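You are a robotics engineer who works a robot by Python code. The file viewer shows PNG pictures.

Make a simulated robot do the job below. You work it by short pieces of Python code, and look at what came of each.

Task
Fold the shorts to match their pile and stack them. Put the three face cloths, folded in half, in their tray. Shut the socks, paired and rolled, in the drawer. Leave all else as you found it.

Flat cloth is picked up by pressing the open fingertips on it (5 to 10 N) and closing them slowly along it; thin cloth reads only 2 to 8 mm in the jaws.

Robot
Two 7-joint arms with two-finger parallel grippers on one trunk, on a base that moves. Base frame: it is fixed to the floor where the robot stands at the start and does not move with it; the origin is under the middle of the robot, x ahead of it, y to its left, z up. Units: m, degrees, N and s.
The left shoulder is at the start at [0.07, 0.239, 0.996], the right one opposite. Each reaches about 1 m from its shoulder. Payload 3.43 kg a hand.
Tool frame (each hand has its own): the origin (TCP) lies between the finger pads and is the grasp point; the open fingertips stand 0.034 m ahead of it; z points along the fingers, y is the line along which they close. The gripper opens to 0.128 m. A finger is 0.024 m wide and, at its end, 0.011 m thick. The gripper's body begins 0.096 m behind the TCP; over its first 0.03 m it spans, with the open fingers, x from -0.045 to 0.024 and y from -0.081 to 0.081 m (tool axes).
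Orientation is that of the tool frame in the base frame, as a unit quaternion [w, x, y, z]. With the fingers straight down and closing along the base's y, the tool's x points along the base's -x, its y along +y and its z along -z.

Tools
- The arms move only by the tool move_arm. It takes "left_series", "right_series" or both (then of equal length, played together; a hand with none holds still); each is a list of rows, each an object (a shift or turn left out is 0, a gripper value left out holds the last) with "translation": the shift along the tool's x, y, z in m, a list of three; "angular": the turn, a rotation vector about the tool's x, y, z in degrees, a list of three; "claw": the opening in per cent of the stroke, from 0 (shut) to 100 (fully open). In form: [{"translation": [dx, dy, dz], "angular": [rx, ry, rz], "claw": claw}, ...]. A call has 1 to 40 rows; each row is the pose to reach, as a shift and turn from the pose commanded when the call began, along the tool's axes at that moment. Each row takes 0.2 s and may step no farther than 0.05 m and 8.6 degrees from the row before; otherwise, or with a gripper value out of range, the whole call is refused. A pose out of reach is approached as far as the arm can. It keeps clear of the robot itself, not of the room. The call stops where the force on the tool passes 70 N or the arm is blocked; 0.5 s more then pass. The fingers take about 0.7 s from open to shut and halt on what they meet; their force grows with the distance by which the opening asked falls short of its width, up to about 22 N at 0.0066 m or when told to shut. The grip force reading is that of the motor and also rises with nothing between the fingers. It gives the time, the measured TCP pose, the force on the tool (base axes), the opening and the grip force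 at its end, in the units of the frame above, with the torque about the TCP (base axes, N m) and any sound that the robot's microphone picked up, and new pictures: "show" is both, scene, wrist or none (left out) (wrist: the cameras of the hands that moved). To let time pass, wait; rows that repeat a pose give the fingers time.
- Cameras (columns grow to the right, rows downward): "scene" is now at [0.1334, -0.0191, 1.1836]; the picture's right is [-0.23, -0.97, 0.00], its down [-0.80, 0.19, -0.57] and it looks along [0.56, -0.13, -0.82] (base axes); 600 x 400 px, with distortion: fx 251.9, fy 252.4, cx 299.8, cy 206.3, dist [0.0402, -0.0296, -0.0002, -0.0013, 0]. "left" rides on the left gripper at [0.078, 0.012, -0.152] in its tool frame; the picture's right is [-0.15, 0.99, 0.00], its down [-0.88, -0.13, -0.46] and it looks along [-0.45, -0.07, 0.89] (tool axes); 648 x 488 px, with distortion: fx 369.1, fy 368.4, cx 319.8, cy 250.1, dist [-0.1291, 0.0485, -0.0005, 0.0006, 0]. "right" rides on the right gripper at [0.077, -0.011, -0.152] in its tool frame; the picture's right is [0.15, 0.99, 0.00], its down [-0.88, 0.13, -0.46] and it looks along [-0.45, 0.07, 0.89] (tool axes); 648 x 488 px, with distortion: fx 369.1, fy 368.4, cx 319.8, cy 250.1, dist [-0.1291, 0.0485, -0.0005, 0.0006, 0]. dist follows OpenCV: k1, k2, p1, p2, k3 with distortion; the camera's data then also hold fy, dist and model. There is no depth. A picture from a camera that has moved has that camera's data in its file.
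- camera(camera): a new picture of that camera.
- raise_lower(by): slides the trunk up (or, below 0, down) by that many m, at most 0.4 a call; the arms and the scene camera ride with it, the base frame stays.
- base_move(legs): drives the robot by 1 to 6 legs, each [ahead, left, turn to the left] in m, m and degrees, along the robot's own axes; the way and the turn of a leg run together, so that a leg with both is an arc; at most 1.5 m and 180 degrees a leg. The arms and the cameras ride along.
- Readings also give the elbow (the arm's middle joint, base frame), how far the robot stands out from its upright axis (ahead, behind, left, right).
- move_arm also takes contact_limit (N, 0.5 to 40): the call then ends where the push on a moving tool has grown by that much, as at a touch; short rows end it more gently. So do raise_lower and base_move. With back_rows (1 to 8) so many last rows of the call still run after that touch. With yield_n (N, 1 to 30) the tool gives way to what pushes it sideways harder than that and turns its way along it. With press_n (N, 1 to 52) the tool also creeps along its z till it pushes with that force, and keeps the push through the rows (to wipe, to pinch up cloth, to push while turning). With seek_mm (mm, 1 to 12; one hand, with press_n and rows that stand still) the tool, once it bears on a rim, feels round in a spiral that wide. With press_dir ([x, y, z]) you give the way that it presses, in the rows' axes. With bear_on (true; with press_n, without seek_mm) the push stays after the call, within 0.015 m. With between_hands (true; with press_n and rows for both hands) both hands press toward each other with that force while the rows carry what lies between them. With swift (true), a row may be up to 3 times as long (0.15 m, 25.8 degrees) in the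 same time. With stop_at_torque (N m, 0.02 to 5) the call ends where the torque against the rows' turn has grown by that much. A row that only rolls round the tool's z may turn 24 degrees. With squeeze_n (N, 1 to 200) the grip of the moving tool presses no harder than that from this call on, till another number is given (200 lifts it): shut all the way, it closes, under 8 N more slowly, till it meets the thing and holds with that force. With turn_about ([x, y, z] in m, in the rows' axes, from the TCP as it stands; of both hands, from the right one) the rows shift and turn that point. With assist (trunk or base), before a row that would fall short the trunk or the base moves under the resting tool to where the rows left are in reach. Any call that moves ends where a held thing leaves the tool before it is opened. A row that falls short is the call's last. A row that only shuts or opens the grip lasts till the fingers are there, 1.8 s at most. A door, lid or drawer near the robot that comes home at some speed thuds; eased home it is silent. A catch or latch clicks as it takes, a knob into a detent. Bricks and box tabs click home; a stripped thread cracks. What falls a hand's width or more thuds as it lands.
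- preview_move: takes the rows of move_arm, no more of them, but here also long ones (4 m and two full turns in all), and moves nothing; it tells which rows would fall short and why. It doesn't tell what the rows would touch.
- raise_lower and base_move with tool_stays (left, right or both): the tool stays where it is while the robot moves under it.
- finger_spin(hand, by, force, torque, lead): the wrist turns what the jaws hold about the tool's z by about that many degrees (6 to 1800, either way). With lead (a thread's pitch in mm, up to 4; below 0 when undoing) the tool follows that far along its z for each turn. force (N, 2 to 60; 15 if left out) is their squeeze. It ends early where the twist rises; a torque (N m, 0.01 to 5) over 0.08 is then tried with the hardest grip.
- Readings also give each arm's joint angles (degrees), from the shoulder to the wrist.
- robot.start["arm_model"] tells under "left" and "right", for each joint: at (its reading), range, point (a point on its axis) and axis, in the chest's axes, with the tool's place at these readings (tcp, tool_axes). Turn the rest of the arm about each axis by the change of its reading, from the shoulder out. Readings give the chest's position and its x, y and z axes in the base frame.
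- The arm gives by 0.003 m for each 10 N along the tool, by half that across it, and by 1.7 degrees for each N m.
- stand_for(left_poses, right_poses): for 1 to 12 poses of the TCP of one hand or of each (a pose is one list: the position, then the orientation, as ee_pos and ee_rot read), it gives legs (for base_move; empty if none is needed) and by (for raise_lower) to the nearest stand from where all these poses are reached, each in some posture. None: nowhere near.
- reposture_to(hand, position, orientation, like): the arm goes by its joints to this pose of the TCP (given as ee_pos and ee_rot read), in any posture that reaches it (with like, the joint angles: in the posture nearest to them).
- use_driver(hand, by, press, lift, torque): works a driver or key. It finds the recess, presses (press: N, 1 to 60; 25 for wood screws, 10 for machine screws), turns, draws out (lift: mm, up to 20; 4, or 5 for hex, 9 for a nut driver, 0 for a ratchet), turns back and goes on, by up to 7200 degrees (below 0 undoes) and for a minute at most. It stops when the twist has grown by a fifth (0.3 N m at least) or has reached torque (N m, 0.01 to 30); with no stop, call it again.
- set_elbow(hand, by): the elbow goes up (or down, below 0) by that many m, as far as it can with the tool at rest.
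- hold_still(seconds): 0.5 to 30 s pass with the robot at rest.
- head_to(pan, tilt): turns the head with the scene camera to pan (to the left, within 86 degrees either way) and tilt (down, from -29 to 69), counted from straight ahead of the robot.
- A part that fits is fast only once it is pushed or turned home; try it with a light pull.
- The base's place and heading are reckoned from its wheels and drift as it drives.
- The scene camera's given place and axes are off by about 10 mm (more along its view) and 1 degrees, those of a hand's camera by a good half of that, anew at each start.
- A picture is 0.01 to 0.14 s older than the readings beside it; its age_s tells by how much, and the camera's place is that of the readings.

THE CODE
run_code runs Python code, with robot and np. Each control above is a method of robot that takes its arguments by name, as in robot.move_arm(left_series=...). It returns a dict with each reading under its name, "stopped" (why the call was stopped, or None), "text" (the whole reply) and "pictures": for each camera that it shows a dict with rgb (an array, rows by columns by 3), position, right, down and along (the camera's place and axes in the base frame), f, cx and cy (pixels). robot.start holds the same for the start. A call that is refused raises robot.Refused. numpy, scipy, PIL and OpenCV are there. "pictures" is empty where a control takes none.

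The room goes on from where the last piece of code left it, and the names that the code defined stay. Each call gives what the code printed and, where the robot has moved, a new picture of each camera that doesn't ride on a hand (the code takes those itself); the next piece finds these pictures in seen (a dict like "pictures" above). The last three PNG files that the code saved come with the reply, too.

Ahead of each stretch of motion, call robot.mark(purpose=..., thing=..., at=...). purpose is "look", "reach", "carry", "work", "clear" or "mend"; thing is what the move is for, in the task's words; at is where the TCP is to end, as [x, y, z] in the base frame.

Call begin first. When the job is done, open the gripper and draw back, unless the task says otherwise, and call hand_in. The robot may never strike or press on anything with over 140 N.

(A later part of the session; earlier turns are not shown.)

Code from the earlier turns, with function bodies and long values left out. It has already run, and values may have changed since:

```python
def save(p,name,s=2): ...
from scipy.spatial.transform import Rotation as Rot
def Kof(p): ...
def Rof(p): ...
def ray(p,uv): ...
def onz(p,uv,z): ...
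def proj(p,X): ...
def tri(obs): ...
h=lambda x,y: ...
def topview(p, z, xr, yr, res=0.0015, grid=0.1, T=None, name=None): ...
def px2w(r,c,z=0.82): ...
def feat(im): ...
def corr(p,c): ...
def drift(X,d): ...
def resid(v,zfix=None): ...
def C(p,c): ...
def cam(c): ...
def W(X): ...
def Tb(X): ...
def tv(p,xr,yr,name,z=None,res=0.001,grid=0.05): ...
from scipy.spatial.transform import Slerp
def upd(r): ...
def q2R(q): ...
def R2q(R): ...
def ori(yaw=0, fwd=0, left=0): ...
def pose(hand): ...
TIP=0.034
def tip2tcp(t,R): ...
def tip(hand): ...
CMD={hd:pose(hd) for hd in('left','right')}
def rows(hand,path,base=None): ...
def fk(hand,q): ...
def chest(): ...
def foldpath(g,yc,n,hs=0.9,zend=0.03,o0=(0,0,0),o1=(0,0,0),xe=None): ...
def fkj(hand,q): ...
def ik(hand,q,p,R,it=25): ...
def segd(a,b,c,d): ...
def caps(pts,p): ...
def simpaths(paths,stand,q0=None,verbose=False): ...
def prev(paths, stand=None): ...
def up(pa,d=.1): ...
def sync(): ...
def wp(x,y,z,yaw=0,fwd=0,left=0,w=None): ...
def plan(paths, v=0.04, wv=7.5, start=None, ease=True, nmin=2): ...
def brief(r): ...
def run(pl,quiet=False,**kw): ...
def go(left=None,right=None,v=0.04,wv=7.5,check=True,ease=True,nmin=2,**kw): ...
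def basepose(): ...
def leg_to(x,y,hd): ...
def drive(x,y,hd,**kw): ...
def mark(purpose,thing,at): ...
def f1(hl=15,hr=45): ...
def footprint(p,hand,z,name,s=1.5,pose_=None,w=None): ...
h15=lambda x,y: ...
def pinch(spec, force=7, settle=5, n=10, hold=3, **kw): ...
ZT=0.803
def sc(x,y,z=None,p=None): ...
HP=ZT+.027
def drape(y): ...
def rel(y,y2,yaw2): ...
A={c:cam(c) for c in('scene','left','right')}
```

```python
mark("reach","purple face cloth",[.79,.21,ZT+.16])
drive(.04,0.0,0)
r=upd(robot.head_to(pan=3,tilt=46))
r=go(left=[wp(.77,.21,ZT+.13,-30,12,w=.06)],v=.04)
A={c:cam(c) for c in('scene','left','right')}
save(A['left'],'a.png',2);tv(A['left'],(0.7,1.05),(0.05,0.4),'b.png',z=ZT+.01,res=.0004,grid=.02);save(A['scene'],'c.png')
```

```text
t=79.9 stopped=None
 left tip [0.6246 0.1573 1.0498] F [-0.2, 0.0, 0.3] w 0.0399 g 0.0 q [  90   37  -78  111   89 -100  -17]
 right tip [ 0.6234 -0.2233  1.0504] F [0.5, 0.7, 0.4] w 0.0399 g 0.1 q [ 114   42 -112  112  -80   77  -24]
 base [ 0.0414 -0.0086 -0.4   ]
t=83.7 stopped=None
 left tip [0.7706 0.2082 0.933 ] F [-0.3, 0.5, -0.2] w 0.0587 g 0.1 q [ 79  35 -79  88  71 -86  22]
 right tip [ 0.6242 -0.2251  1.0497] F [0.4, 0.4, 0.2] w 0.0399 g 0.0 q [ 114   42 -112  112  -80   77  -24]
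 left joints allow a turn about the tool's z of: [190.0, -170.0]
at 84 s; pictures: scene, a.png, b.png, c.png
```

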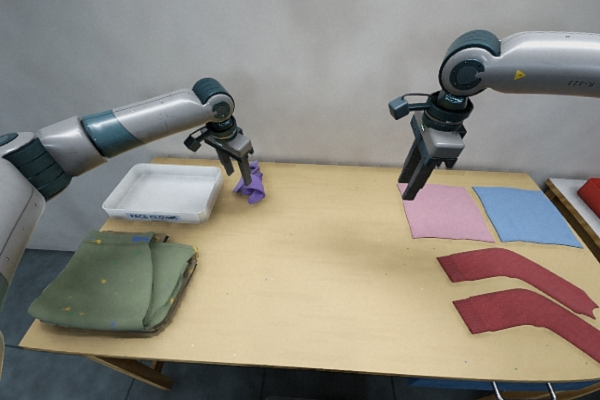

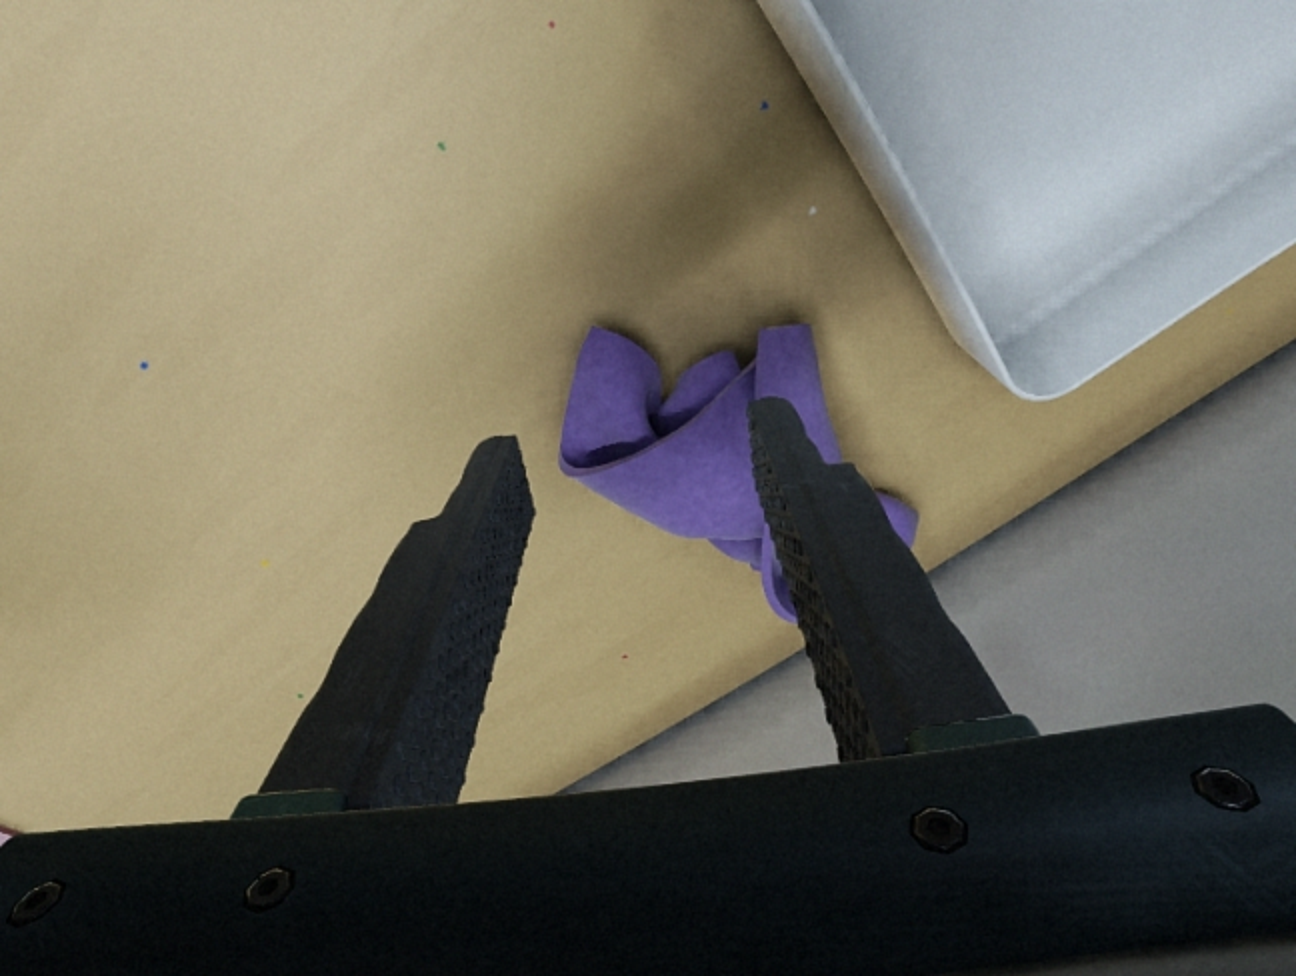

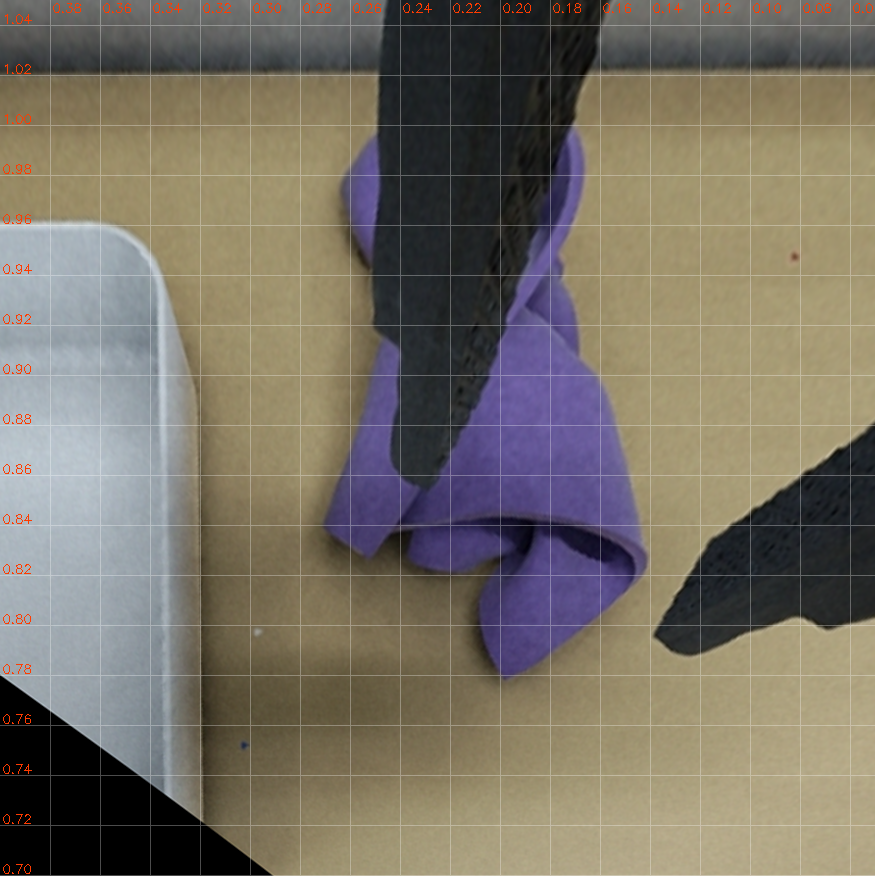

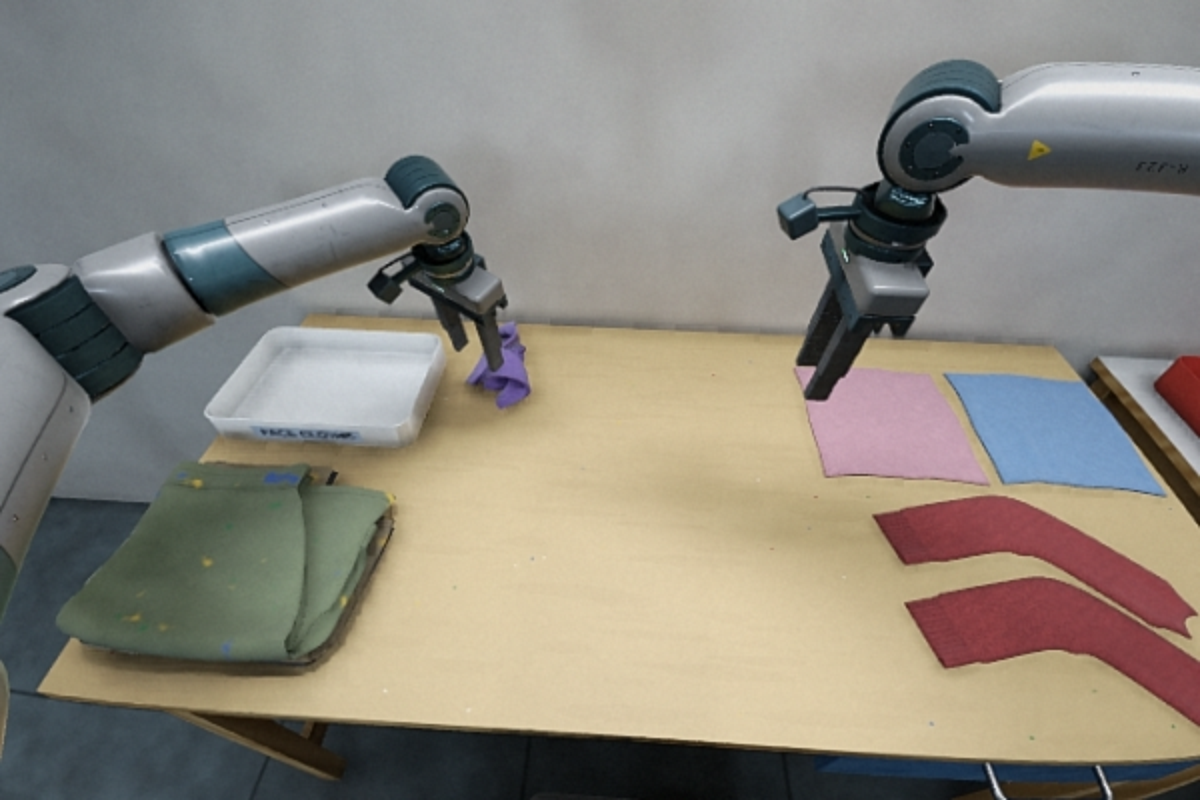

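```python
mark("reach","purple face cloth",[.794,.191,ZT+.034])
r=go(left=[wp(.790,.193,ZT+.06,-18,3,w=.052),wp(.795,.191,ZT+.008,-15,0,w=.052)],quiet=True)
A={c:cam(c) for c in('left',)};footprint(A['left'],'left',ZT,'a.png')
r=pinch({'left':[0,0,0]},force=5,settle=3,n=9,hold=2)
A={c:cam(c) for c in('left',)};save(A['left'],'b.png',1.5)
```

```text
t=94.8 stopped=None
 left tip [0.7953 0.191  0.7998] F [-1.1, -0.2, 5.5] w 0.0046 g 22.2 q [ 71  22 -79  58  73 -84  21]
 right tip [ 0.6237 -0.2255  1.0499] F [0.5, 0.3, 0.2] w 0.0399 g 0.0 q [ 114   42 -112  112  -80   77  -24]
 left joints allow a turn about the tool's z of: [190.0, -200.0]
at 95 s; pictures: scene, a.png, b.png
```

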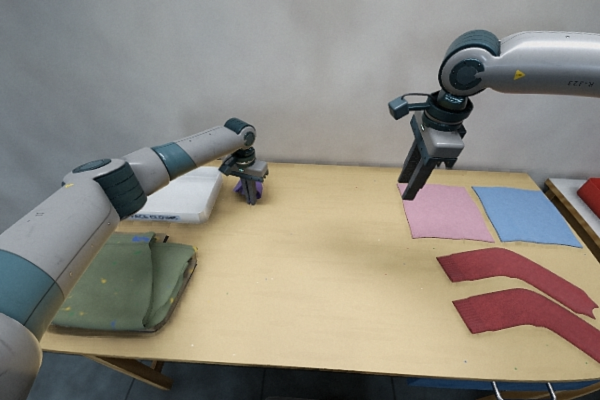

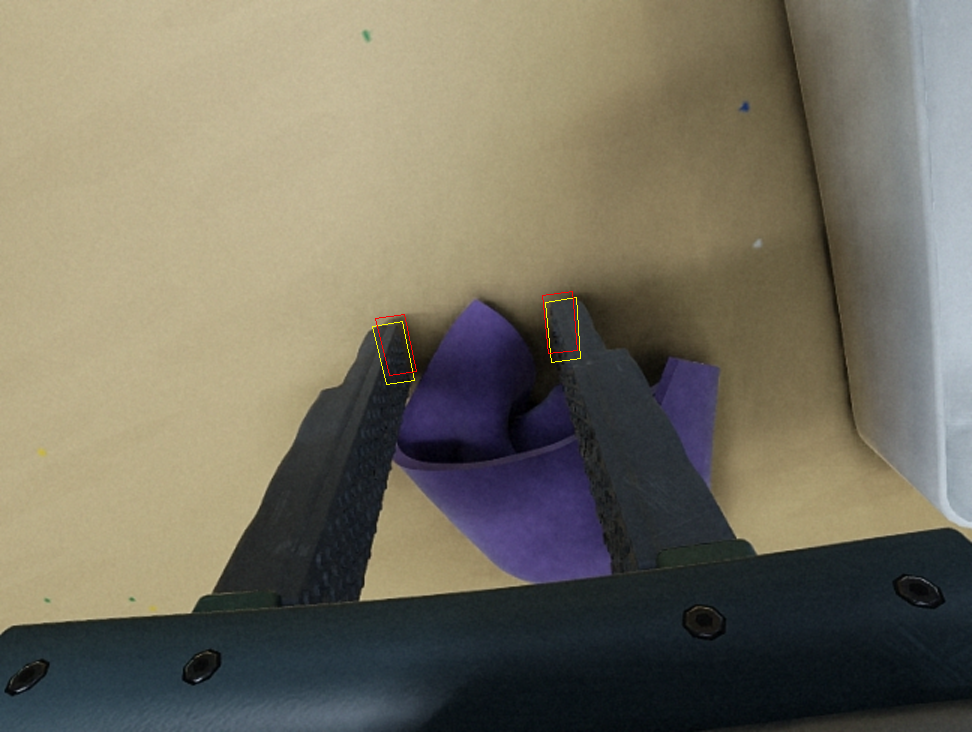

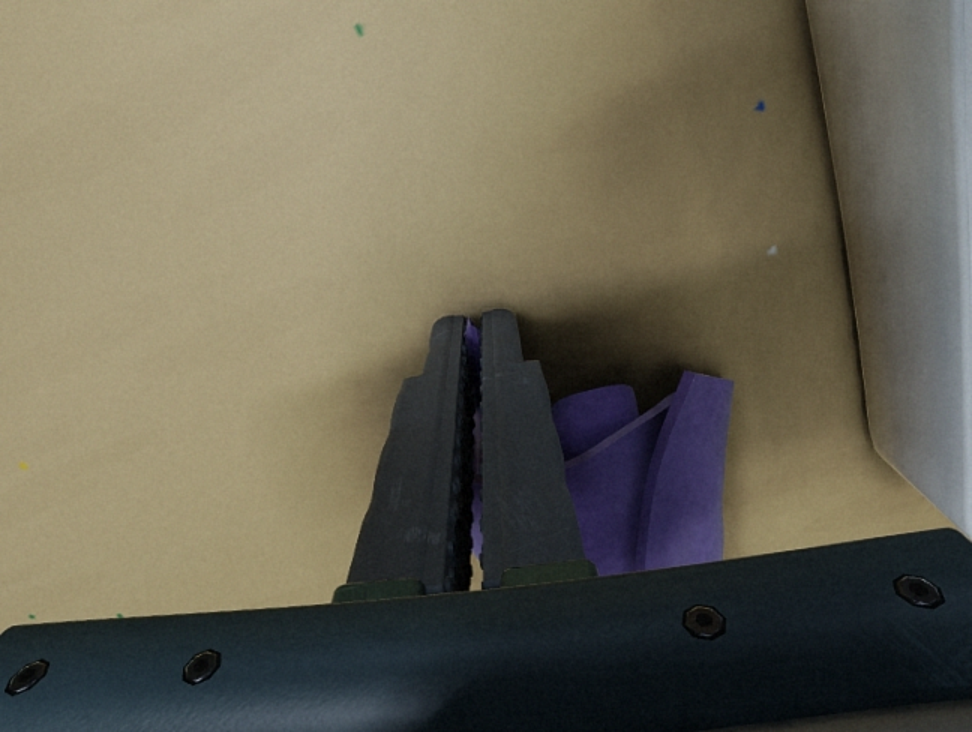

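```python
ZT=0.800
mark("work","purple face cloth",[.68,.10,ZT+.41])
r=go(left=[wp(.79,.18,ZT+.12,-15,0),wp(.74,.13,ZT+.28,-15,3),wp(.68,.10,ZT+.375,-15,5)],v=.04)
A={c:cam(c) for c in('scene','left','right')}
save(A['left'],'a.png',1.5);save(A['scene']['rgb'][40:300,130:390],'b.png',4)
```

```text
t=98.6 stopped=None
 left tip [0.6798 0.0993 1.1736] F [-0.3, 0.4, -0.2] w 0.0046 g 21.6 q [ 106   26  -83   90  100 -102   52]
 right tip [ 0.6241 -0.2253  1.0497] F [0.0, 0.7, 0.3] w 0.0399 g 0.0 q [ 114   42 -112  112  -80   77  -24]
 left joints allow a turn about the tool's z of: [220.0, -120.0]
at 99 s; pictures: scene, a.png, b.png
```

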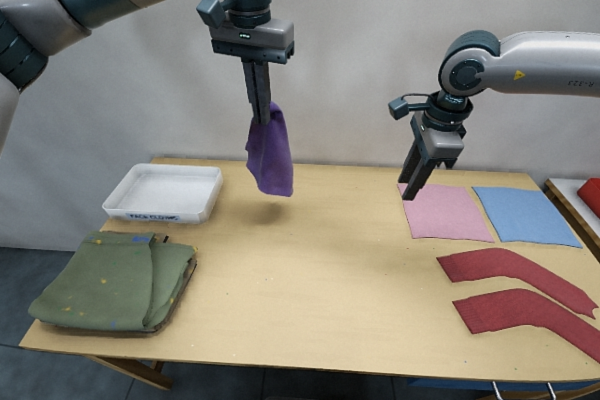

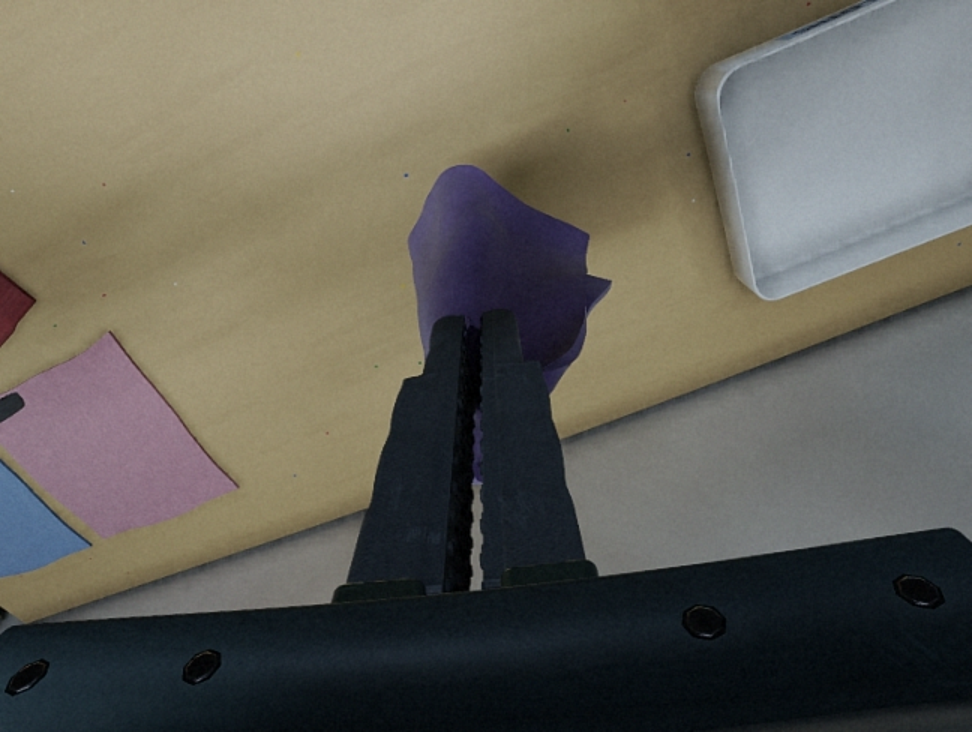

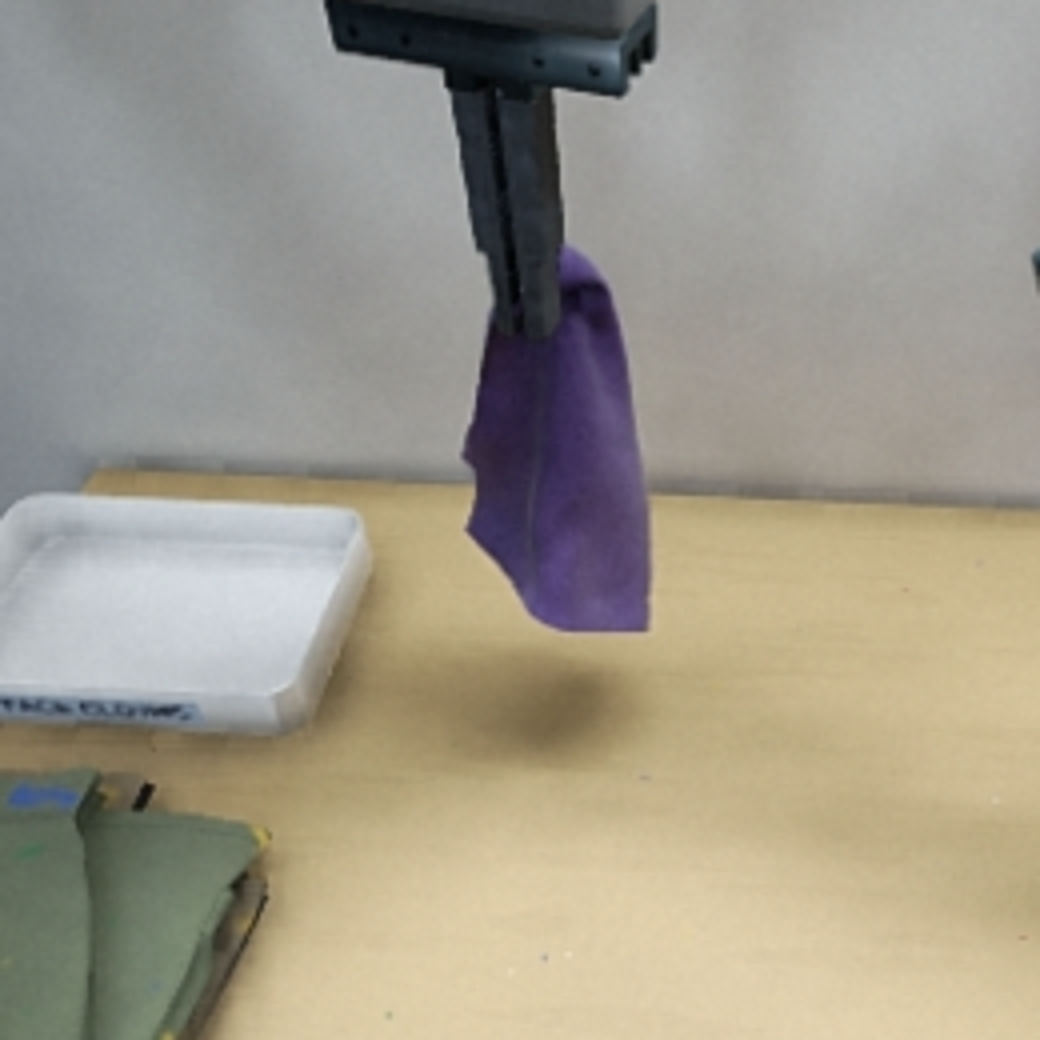

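```python
z4=lambda x,y:((x+.5)/4-.5+130,(y+.5)/4-.5+40)
for nm,a,b in[('near corner',(588,236),(468,530)),('far corner',(611,281),(463,458)),('bottom',(408,240),(648,630)),('bulge',(463,166),(560,630))]:
    X,e=tri([(A['left'],h15(*a)),(A['scene'],z4(*b))]);print(nm,Tb(X),e)
im=A['left']['rgb'][90:300,240:450].astype(float);save((255*(im/255)**.55).astype(np.uint8),'a.png',4.5)
im=A['scene']['rgb'][90:210,220:320].astype(float);save((255*(im/255)**.6).astype(np.uint8),'b.png',8)
save(A['right'],'c.png',1.2)
```

```text
near corner [0.7228 0.1686 0.9998] [0.0003, 0.0003]
far corner [0.7356 0.1674 1.05  ] [0.0002, 0.0002]
bottom [0.6938 0.0449 0.9393] [0.0019, 0.0019]
bulge [0.6557 0.1036 0.9723] [0.0056, 0.0056]
at 99 s; pictures: a.png, b.png, c.png
```

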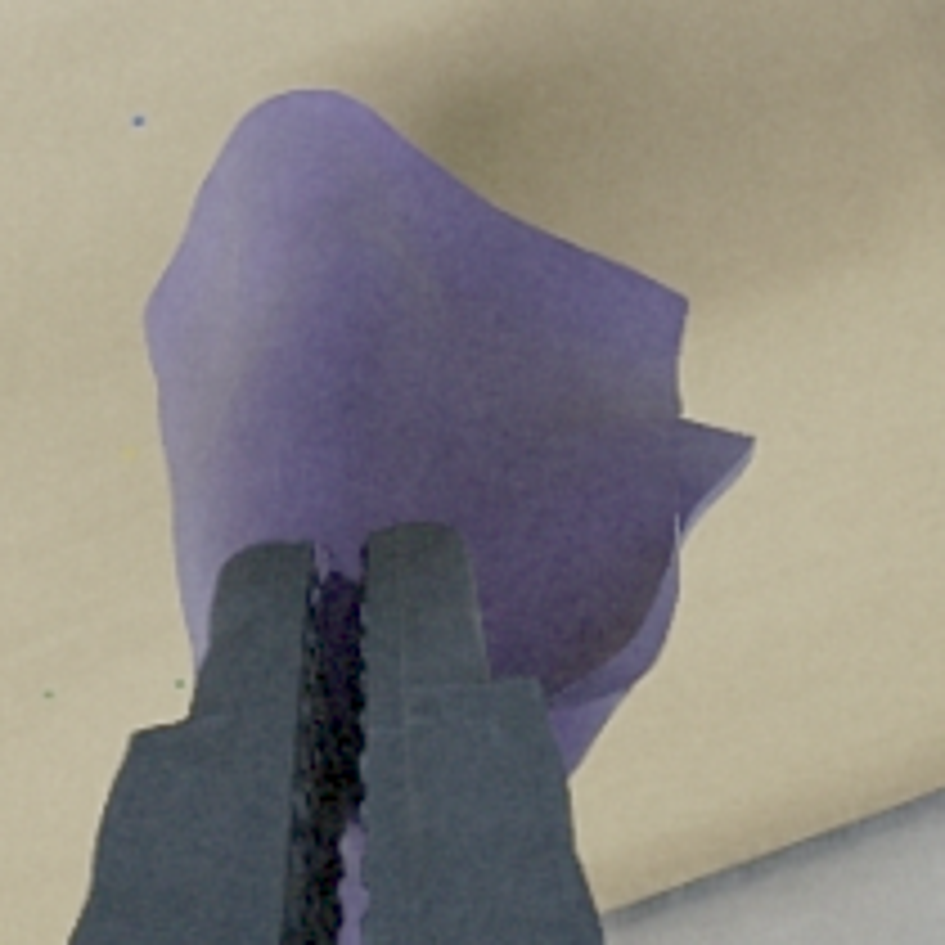

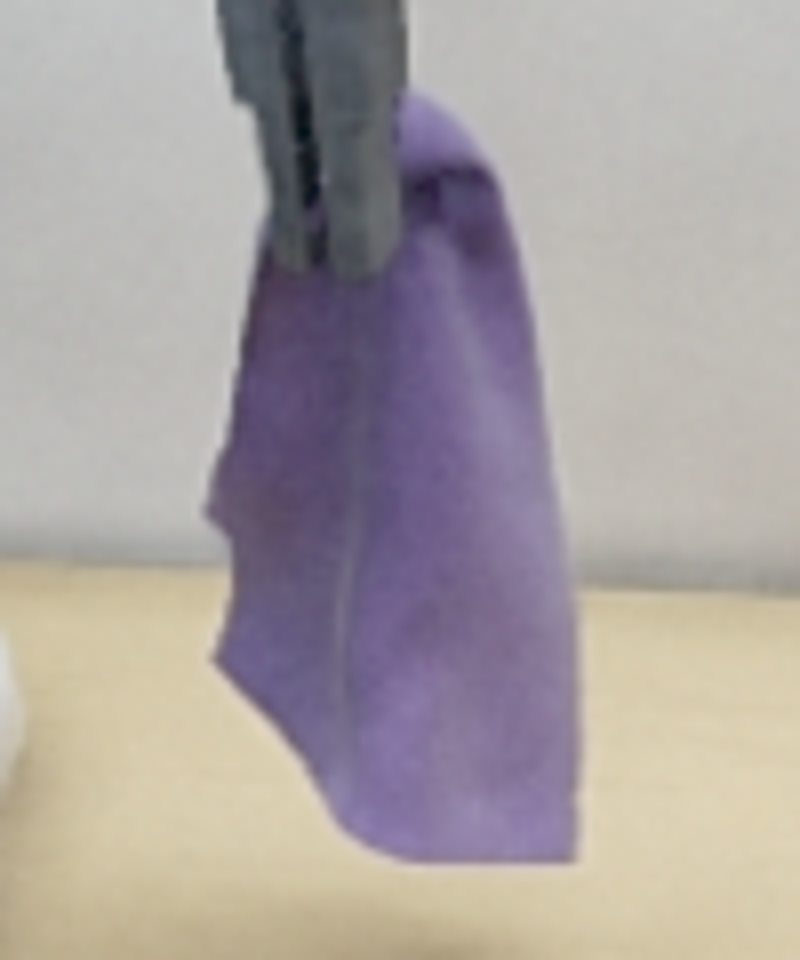

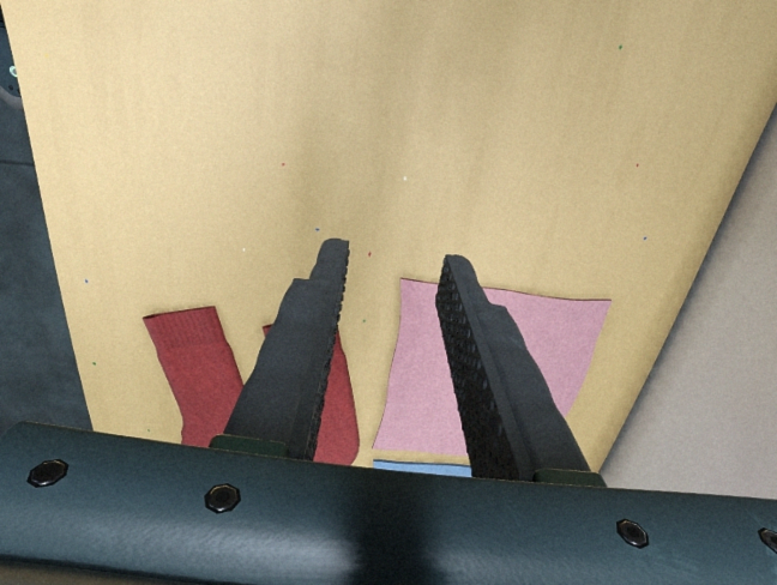

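```python
def oz(z,xh):
    z=np.array(z,float);z/=np.linalg.norm(z);x=np.array(xh,float);x=x-z*(x@z);x/=np.linalg.norm(x);return Rot.from_matrix(np.c_[x,np.cross(z,x),z])
def hd_(heading,down): a,b=np.radians([heading,down]);return np.array([np.cos(a)*np.cos(b),np.sin(a)*np.cos(b),-np.sin(b)])
def wr(t,R,w=None): return (tip2tcp(t,R),R,w)
mark("reach","purple face cloth",[.63,-.06,1.01])
Rg=oz(hd_(75,20),[0,0,1])
r=go(left=[wp(.67,.09,ZT+.375,-90,2),wp(.66,.085,ZT+.375,-165,0)],right=[wr([.625,-.17,1.04],Slerp([0,1],Rot.concatenate([CMD['right'][1],Rg]))(.5),.05),wr([.625,-.095,1.035],Rg,.05)],wv=7)
A={c:cam(c) for c in('scene','left','right')}
save(A['left'],'a.png',1.5);save(A['right'],'b.png',1.5);save(A['scene']['rgb'][40:300,180:440],'c.png',4)
```

```text
t=105.0 stopped=None
 left tip [0.66   0.0849 1.1749] F [0.2, 0.7, 0.1] w 0.0046 g 22.1 q [ 106   24  -83   89  104 -103  -97]
 right tip [ 0.6249 -0.0939  1.035 ] F [1.5, -2.3, -1.4] w 0.0488 g 0.0 q [ 74  60 -88 116 -51  22 -56]
 left joints allow a turn about the tool's z of: [70.0, -300.0]
 right joints allow a turn about the tool's z of: [320.0, -130.0]
at 105 s; pictures: scene, a.png, b.png, c.png
```

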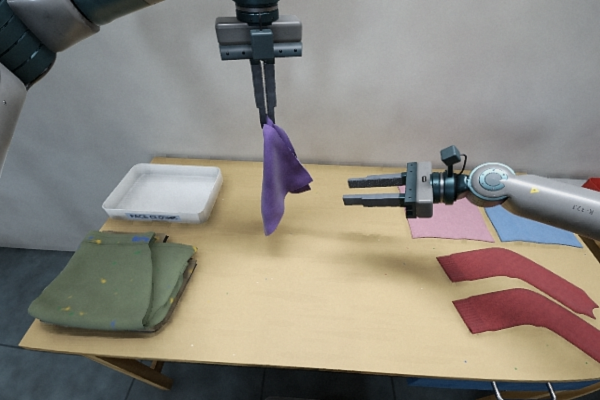

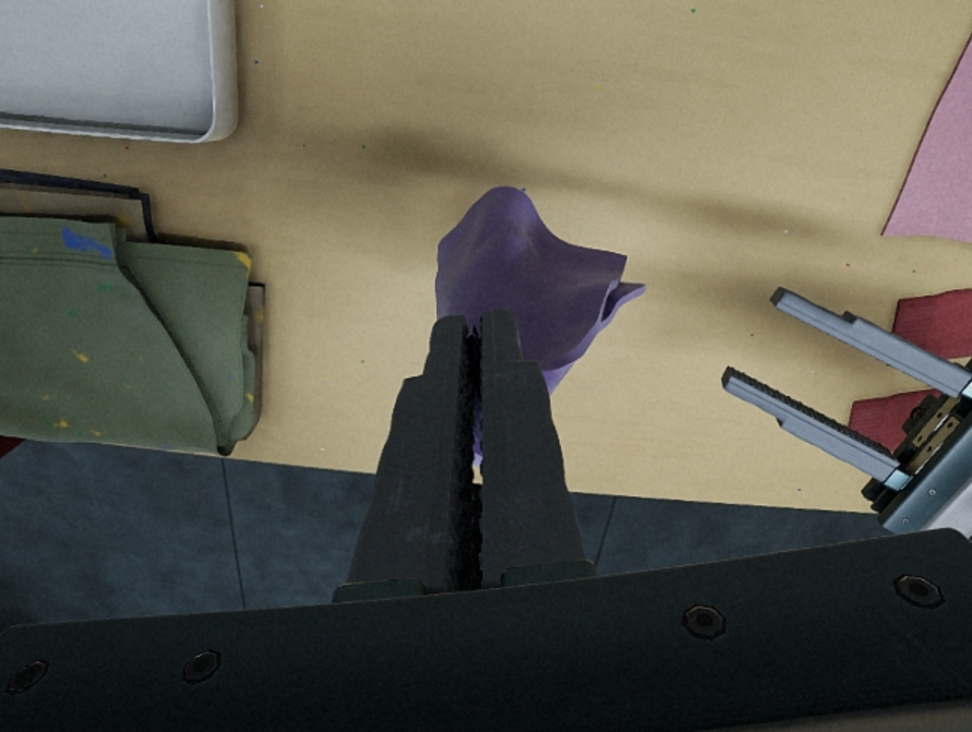

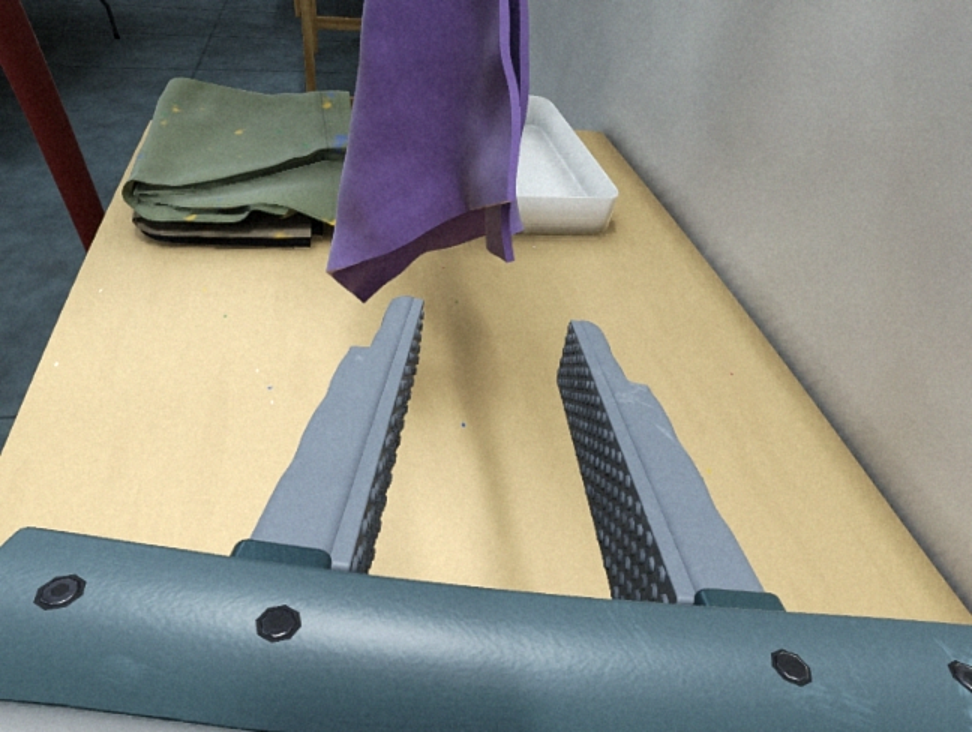

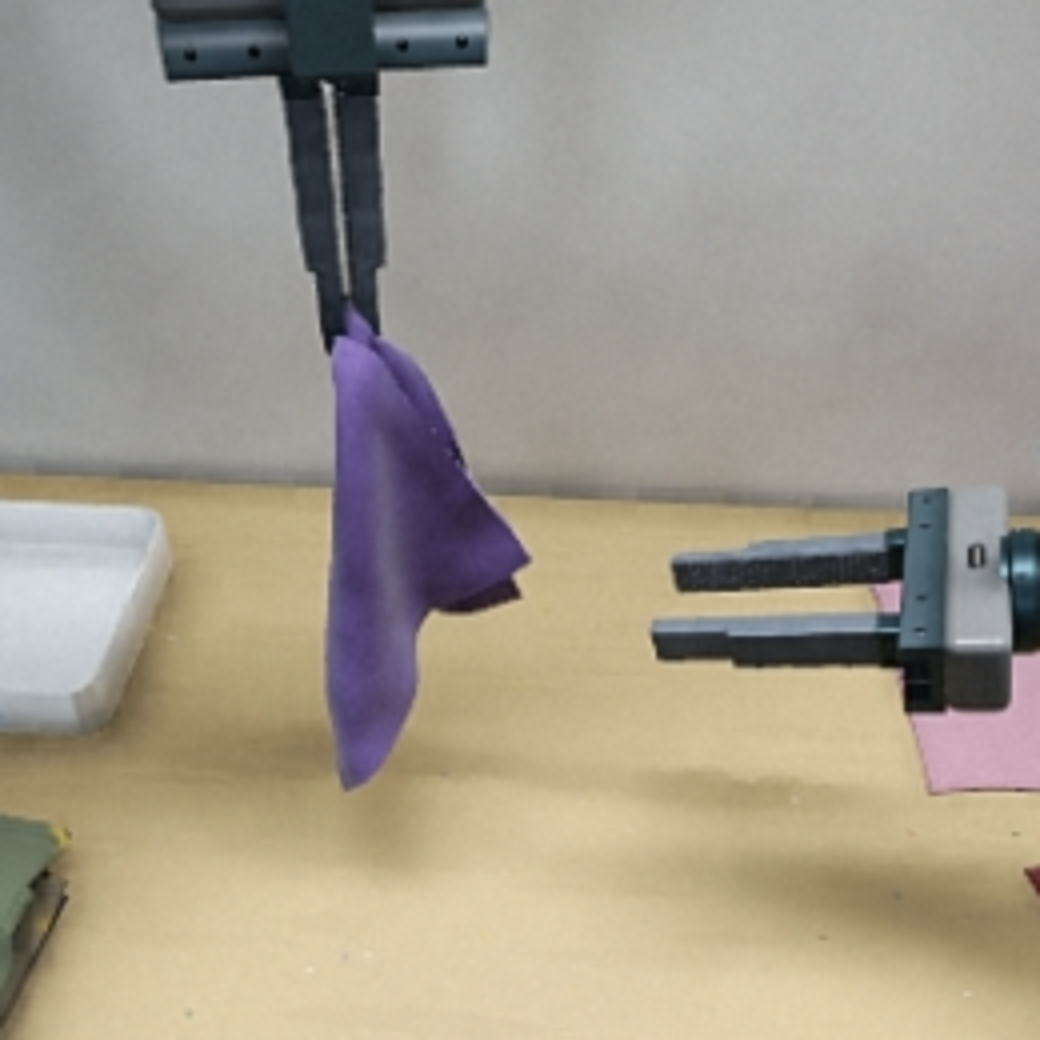

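```python
A={c:cam(c) for c in('scene','left','right')}
def crop(p,x0,y0,w,hh,s,name,g=.7):
    im=p['rgb'][y0:y0+hh,x0:x0+w].astype(float);save((255*(im/255)**g).astype(np.uint8),name,s)
    return lambda x,y:((x+.5)/s-.5+x0,(y+.5)/s-.5+y0)
cl=crop(A['left'],270,100,200,180,5,'a.png');cr=crop(A['right'],200,0,220,230,4,'b.png');cs=crop(A['scene'],240,110,120,135,7,'c.png')
```

```text
at 108 s; pictures: a.png, b.png, c.png
```

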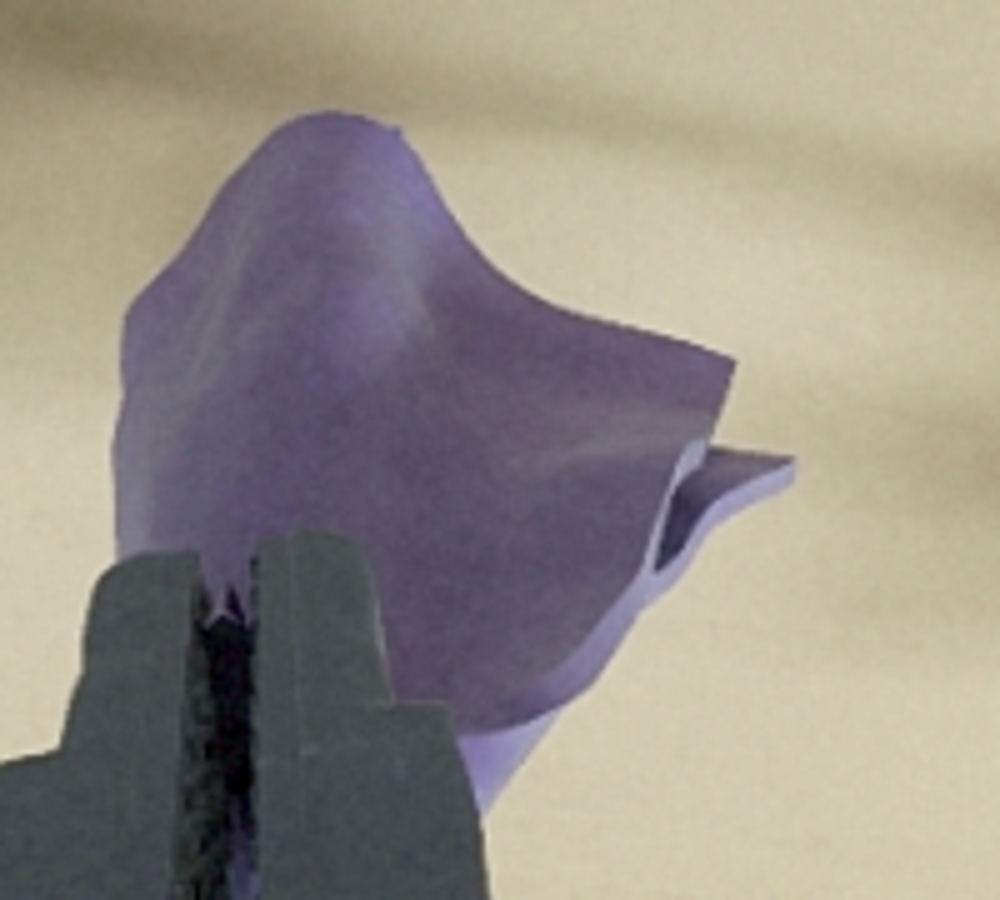

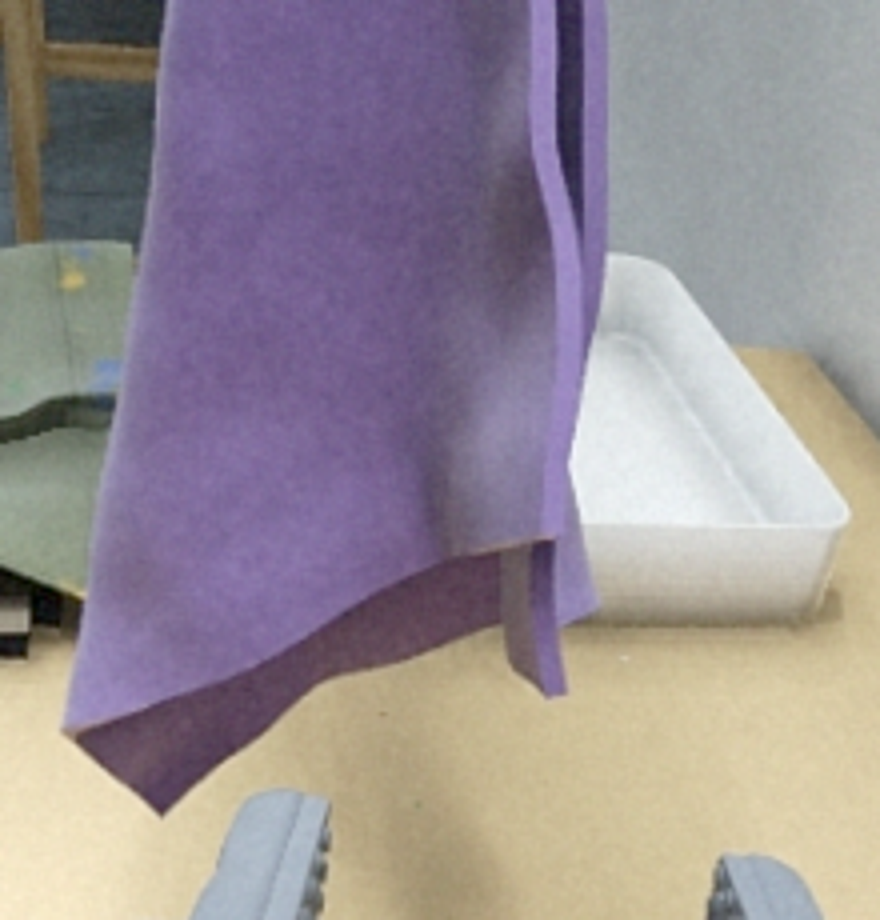

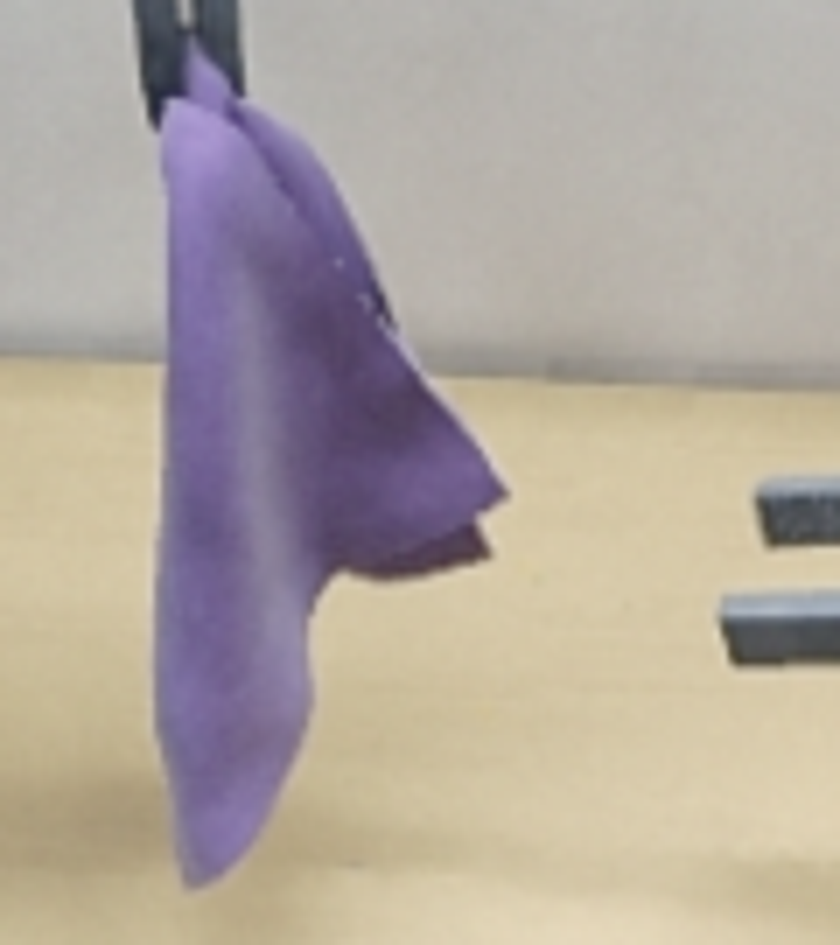

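```python
for nm,a,b,c in[('low corner',(737,362),(558,697),(491,555)),('high corner',(796,460),(550,538),(510,494))]:
    X,e=tri([(A['left'],cl(*a)),(A['right'],cr(*b)),(A['scene'],cs(*c))]);print(nm,Tb(X),e)
X,e=tri([(A['left'],cl(128,315)),(A['right'],cr(162,815))]);print('bottom',Tb(X),e)
X,e=tri([(A['scene'],cs(192,888)),(A['right'],cr(68,735))]);print('bottom2',Tb(X),e)
X,e=tri([(A['left'],cl(540,298)),(A['scene'],cs(380,580))]);print('edge',Tb(X),e)
X,e=tri([(A['left'],cl(330,112)),(A['right'],cr(600,608))]);print('bulge',Tb(X),e)
```

```text
low corner [ 0.6593 -0.0107  1.0076] [0.0031, 0.0009, 0.0035]
high corner [ 0.6509 -0.0151  1.044 ] [0.0025, 0.001, 0.0026]
bottom [0.6054 0.1137 0.8672] [0.015, 0.015]
bottom2 [0.5664 0.0953 0.9198] [0.0009, 0.0009]
edge [0.6623 0.0288 0.9907] [0.0049, 0.0049]
bulge [0.6942 0.0692 0.9751] [0.0021, 0.0021]
at 108 s; pictures: none, as the robot has not moved
```

```python
Rg=oz(hd_(80,18),[0,0,1]);d=hd_(80,18);t=np.array([.662,.015,1.004])
mark("reach","purple face cloth",t-d*TIP)
r=go(right=[wr(t-d*.05,Rg,.042),wr(t,Rg,.042)],v=.025,quiet=True)
A={c:cam(c) for c in('right',)};save(A['right'],'a.png',1.5)
p,R=CMD['right'];r=run({'right':[(p,R,w) for w in(.03,.018,.006,0,0)]})
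A={c:cam(c) for c in('scene','left','right')}
save(A['right'],'b.png',1.5);cs=crop(A['scene'],240,110,120,135,7,'c.png')
```

```text
t=116.2 stopped=None
 left tip [0.66   0.0853 1.1749] F [0.2, 0.7, 0.3] w 0.0046 g 21.4 q [ 106   24  -83   89  104 -103  -97]
 right tip [0.6614 0.0162 1.0046] F [1.7, -2.4, -1.2] w 0.0036 g 8.1 q [ 70  43 -87 104 -49  21 -61]
 right joints allow a turn about the tool's z of: [330.0, -130.0]
at 116 s; pictures: scene, a.png, b.png, c.png
```

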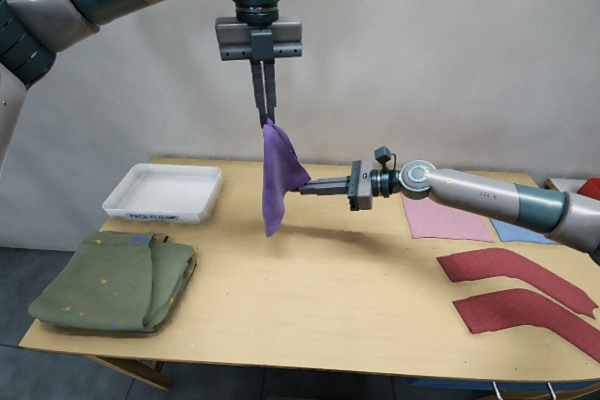

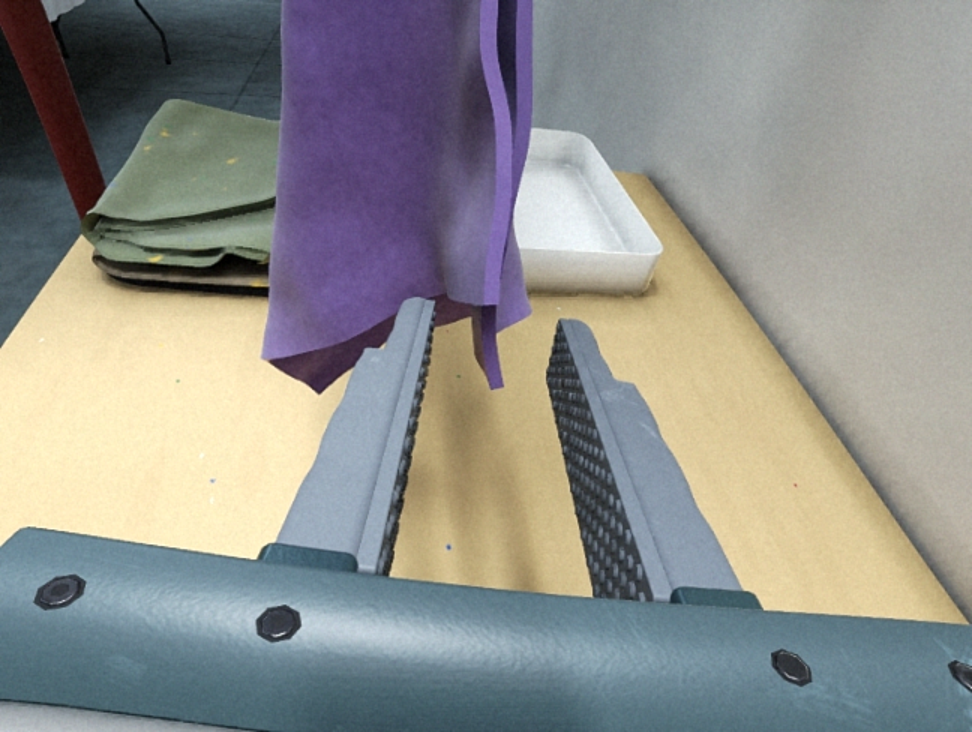

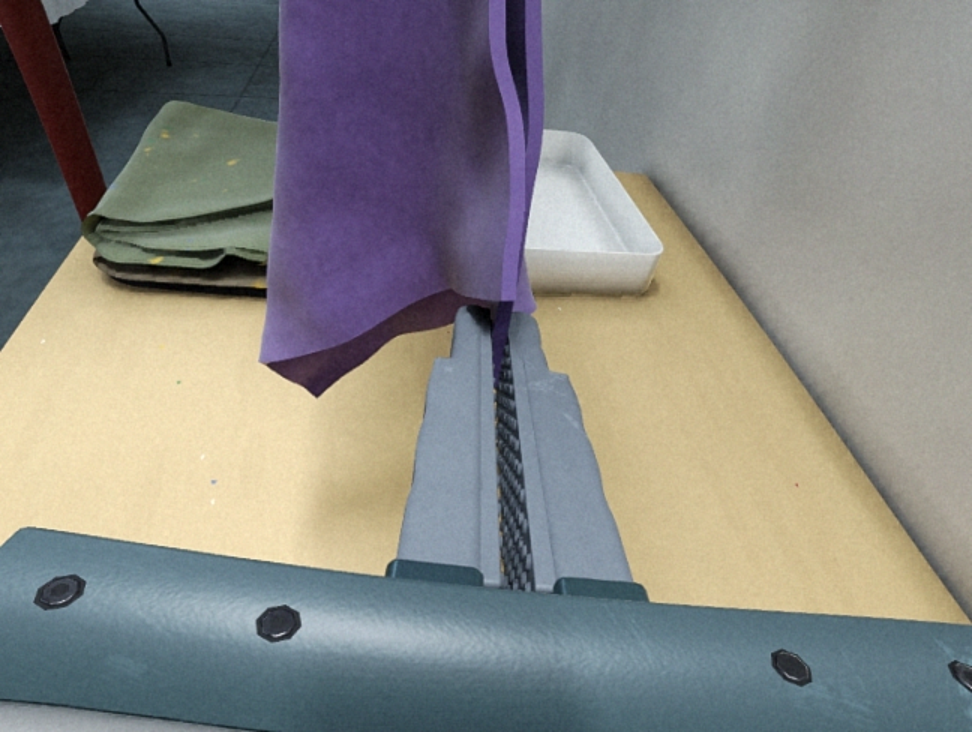

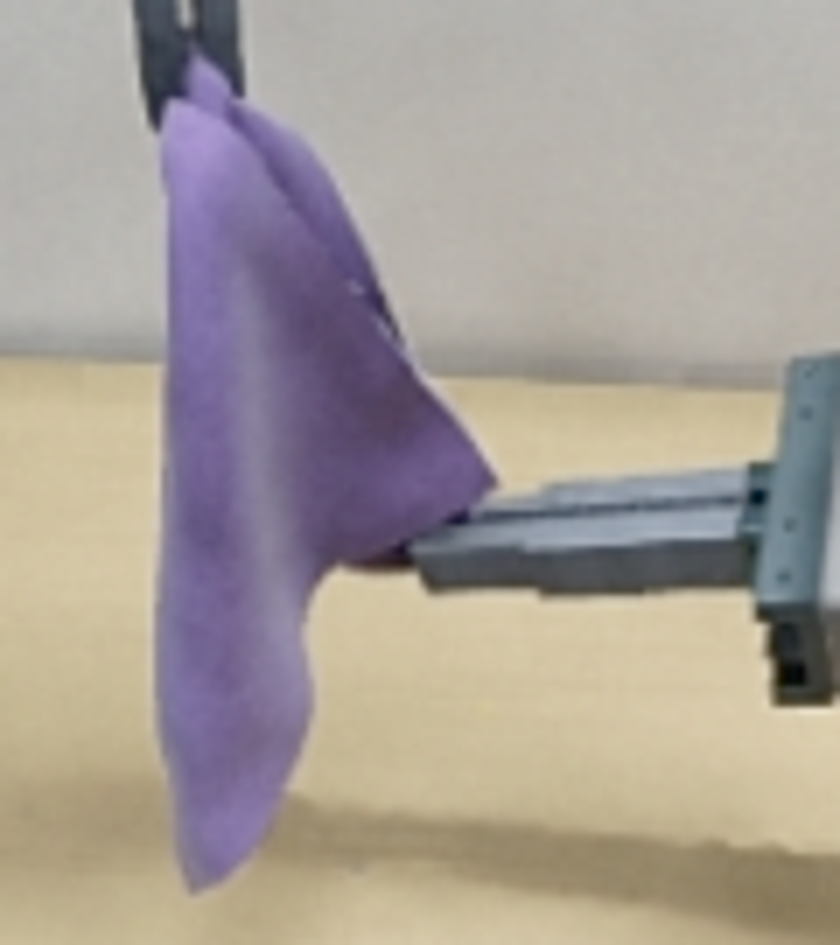

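```python
mark("work","purple face cloth",[.58,-.115,ZT+.33])
r=go(left=[wp(.625,.09,ZT+.34,-128,0),wp(.58,.09,ZT+.295,-90,0)],right=[wr([.625,-.06,1.04],Slerp([0,1],Rot.concatenate([CMD['right'][1],ori(-90,0,15)]))(.5)),wp(.58,-.112,ZT+.295,-90,0,15)],wv=6,v=.03)
A={c:cam(c) for c in('scene','left','right')}
save(A['left'],'a.png',1.5);save(A['right'],'b.png',1.5);cs=crop(A['scene'],200,100,220,200,4.5,'c.png')
```

```text
t=119.8 stopped=None
 left tip [0.5796 0.0899 1.0953] F [0.0, 0.2, 0.6] w 0.0046 g 21.9 q [105  30 -92 110 105 -91 -10]
 right tip [ 0.5803 -0.1114  1.0951] F [0.2, 0.8, -0.2] w 0.0036 g 7.8 q [ 122   36 -116  114  -63   62  -23]
 left joints allow a turn about the tool's z of: [160.0, -210.0]
 right joints allow a turn about the tool's z of: [220.0, -150.0]
at 120 s; pictures: scene, a.png, b.png, c.png
```

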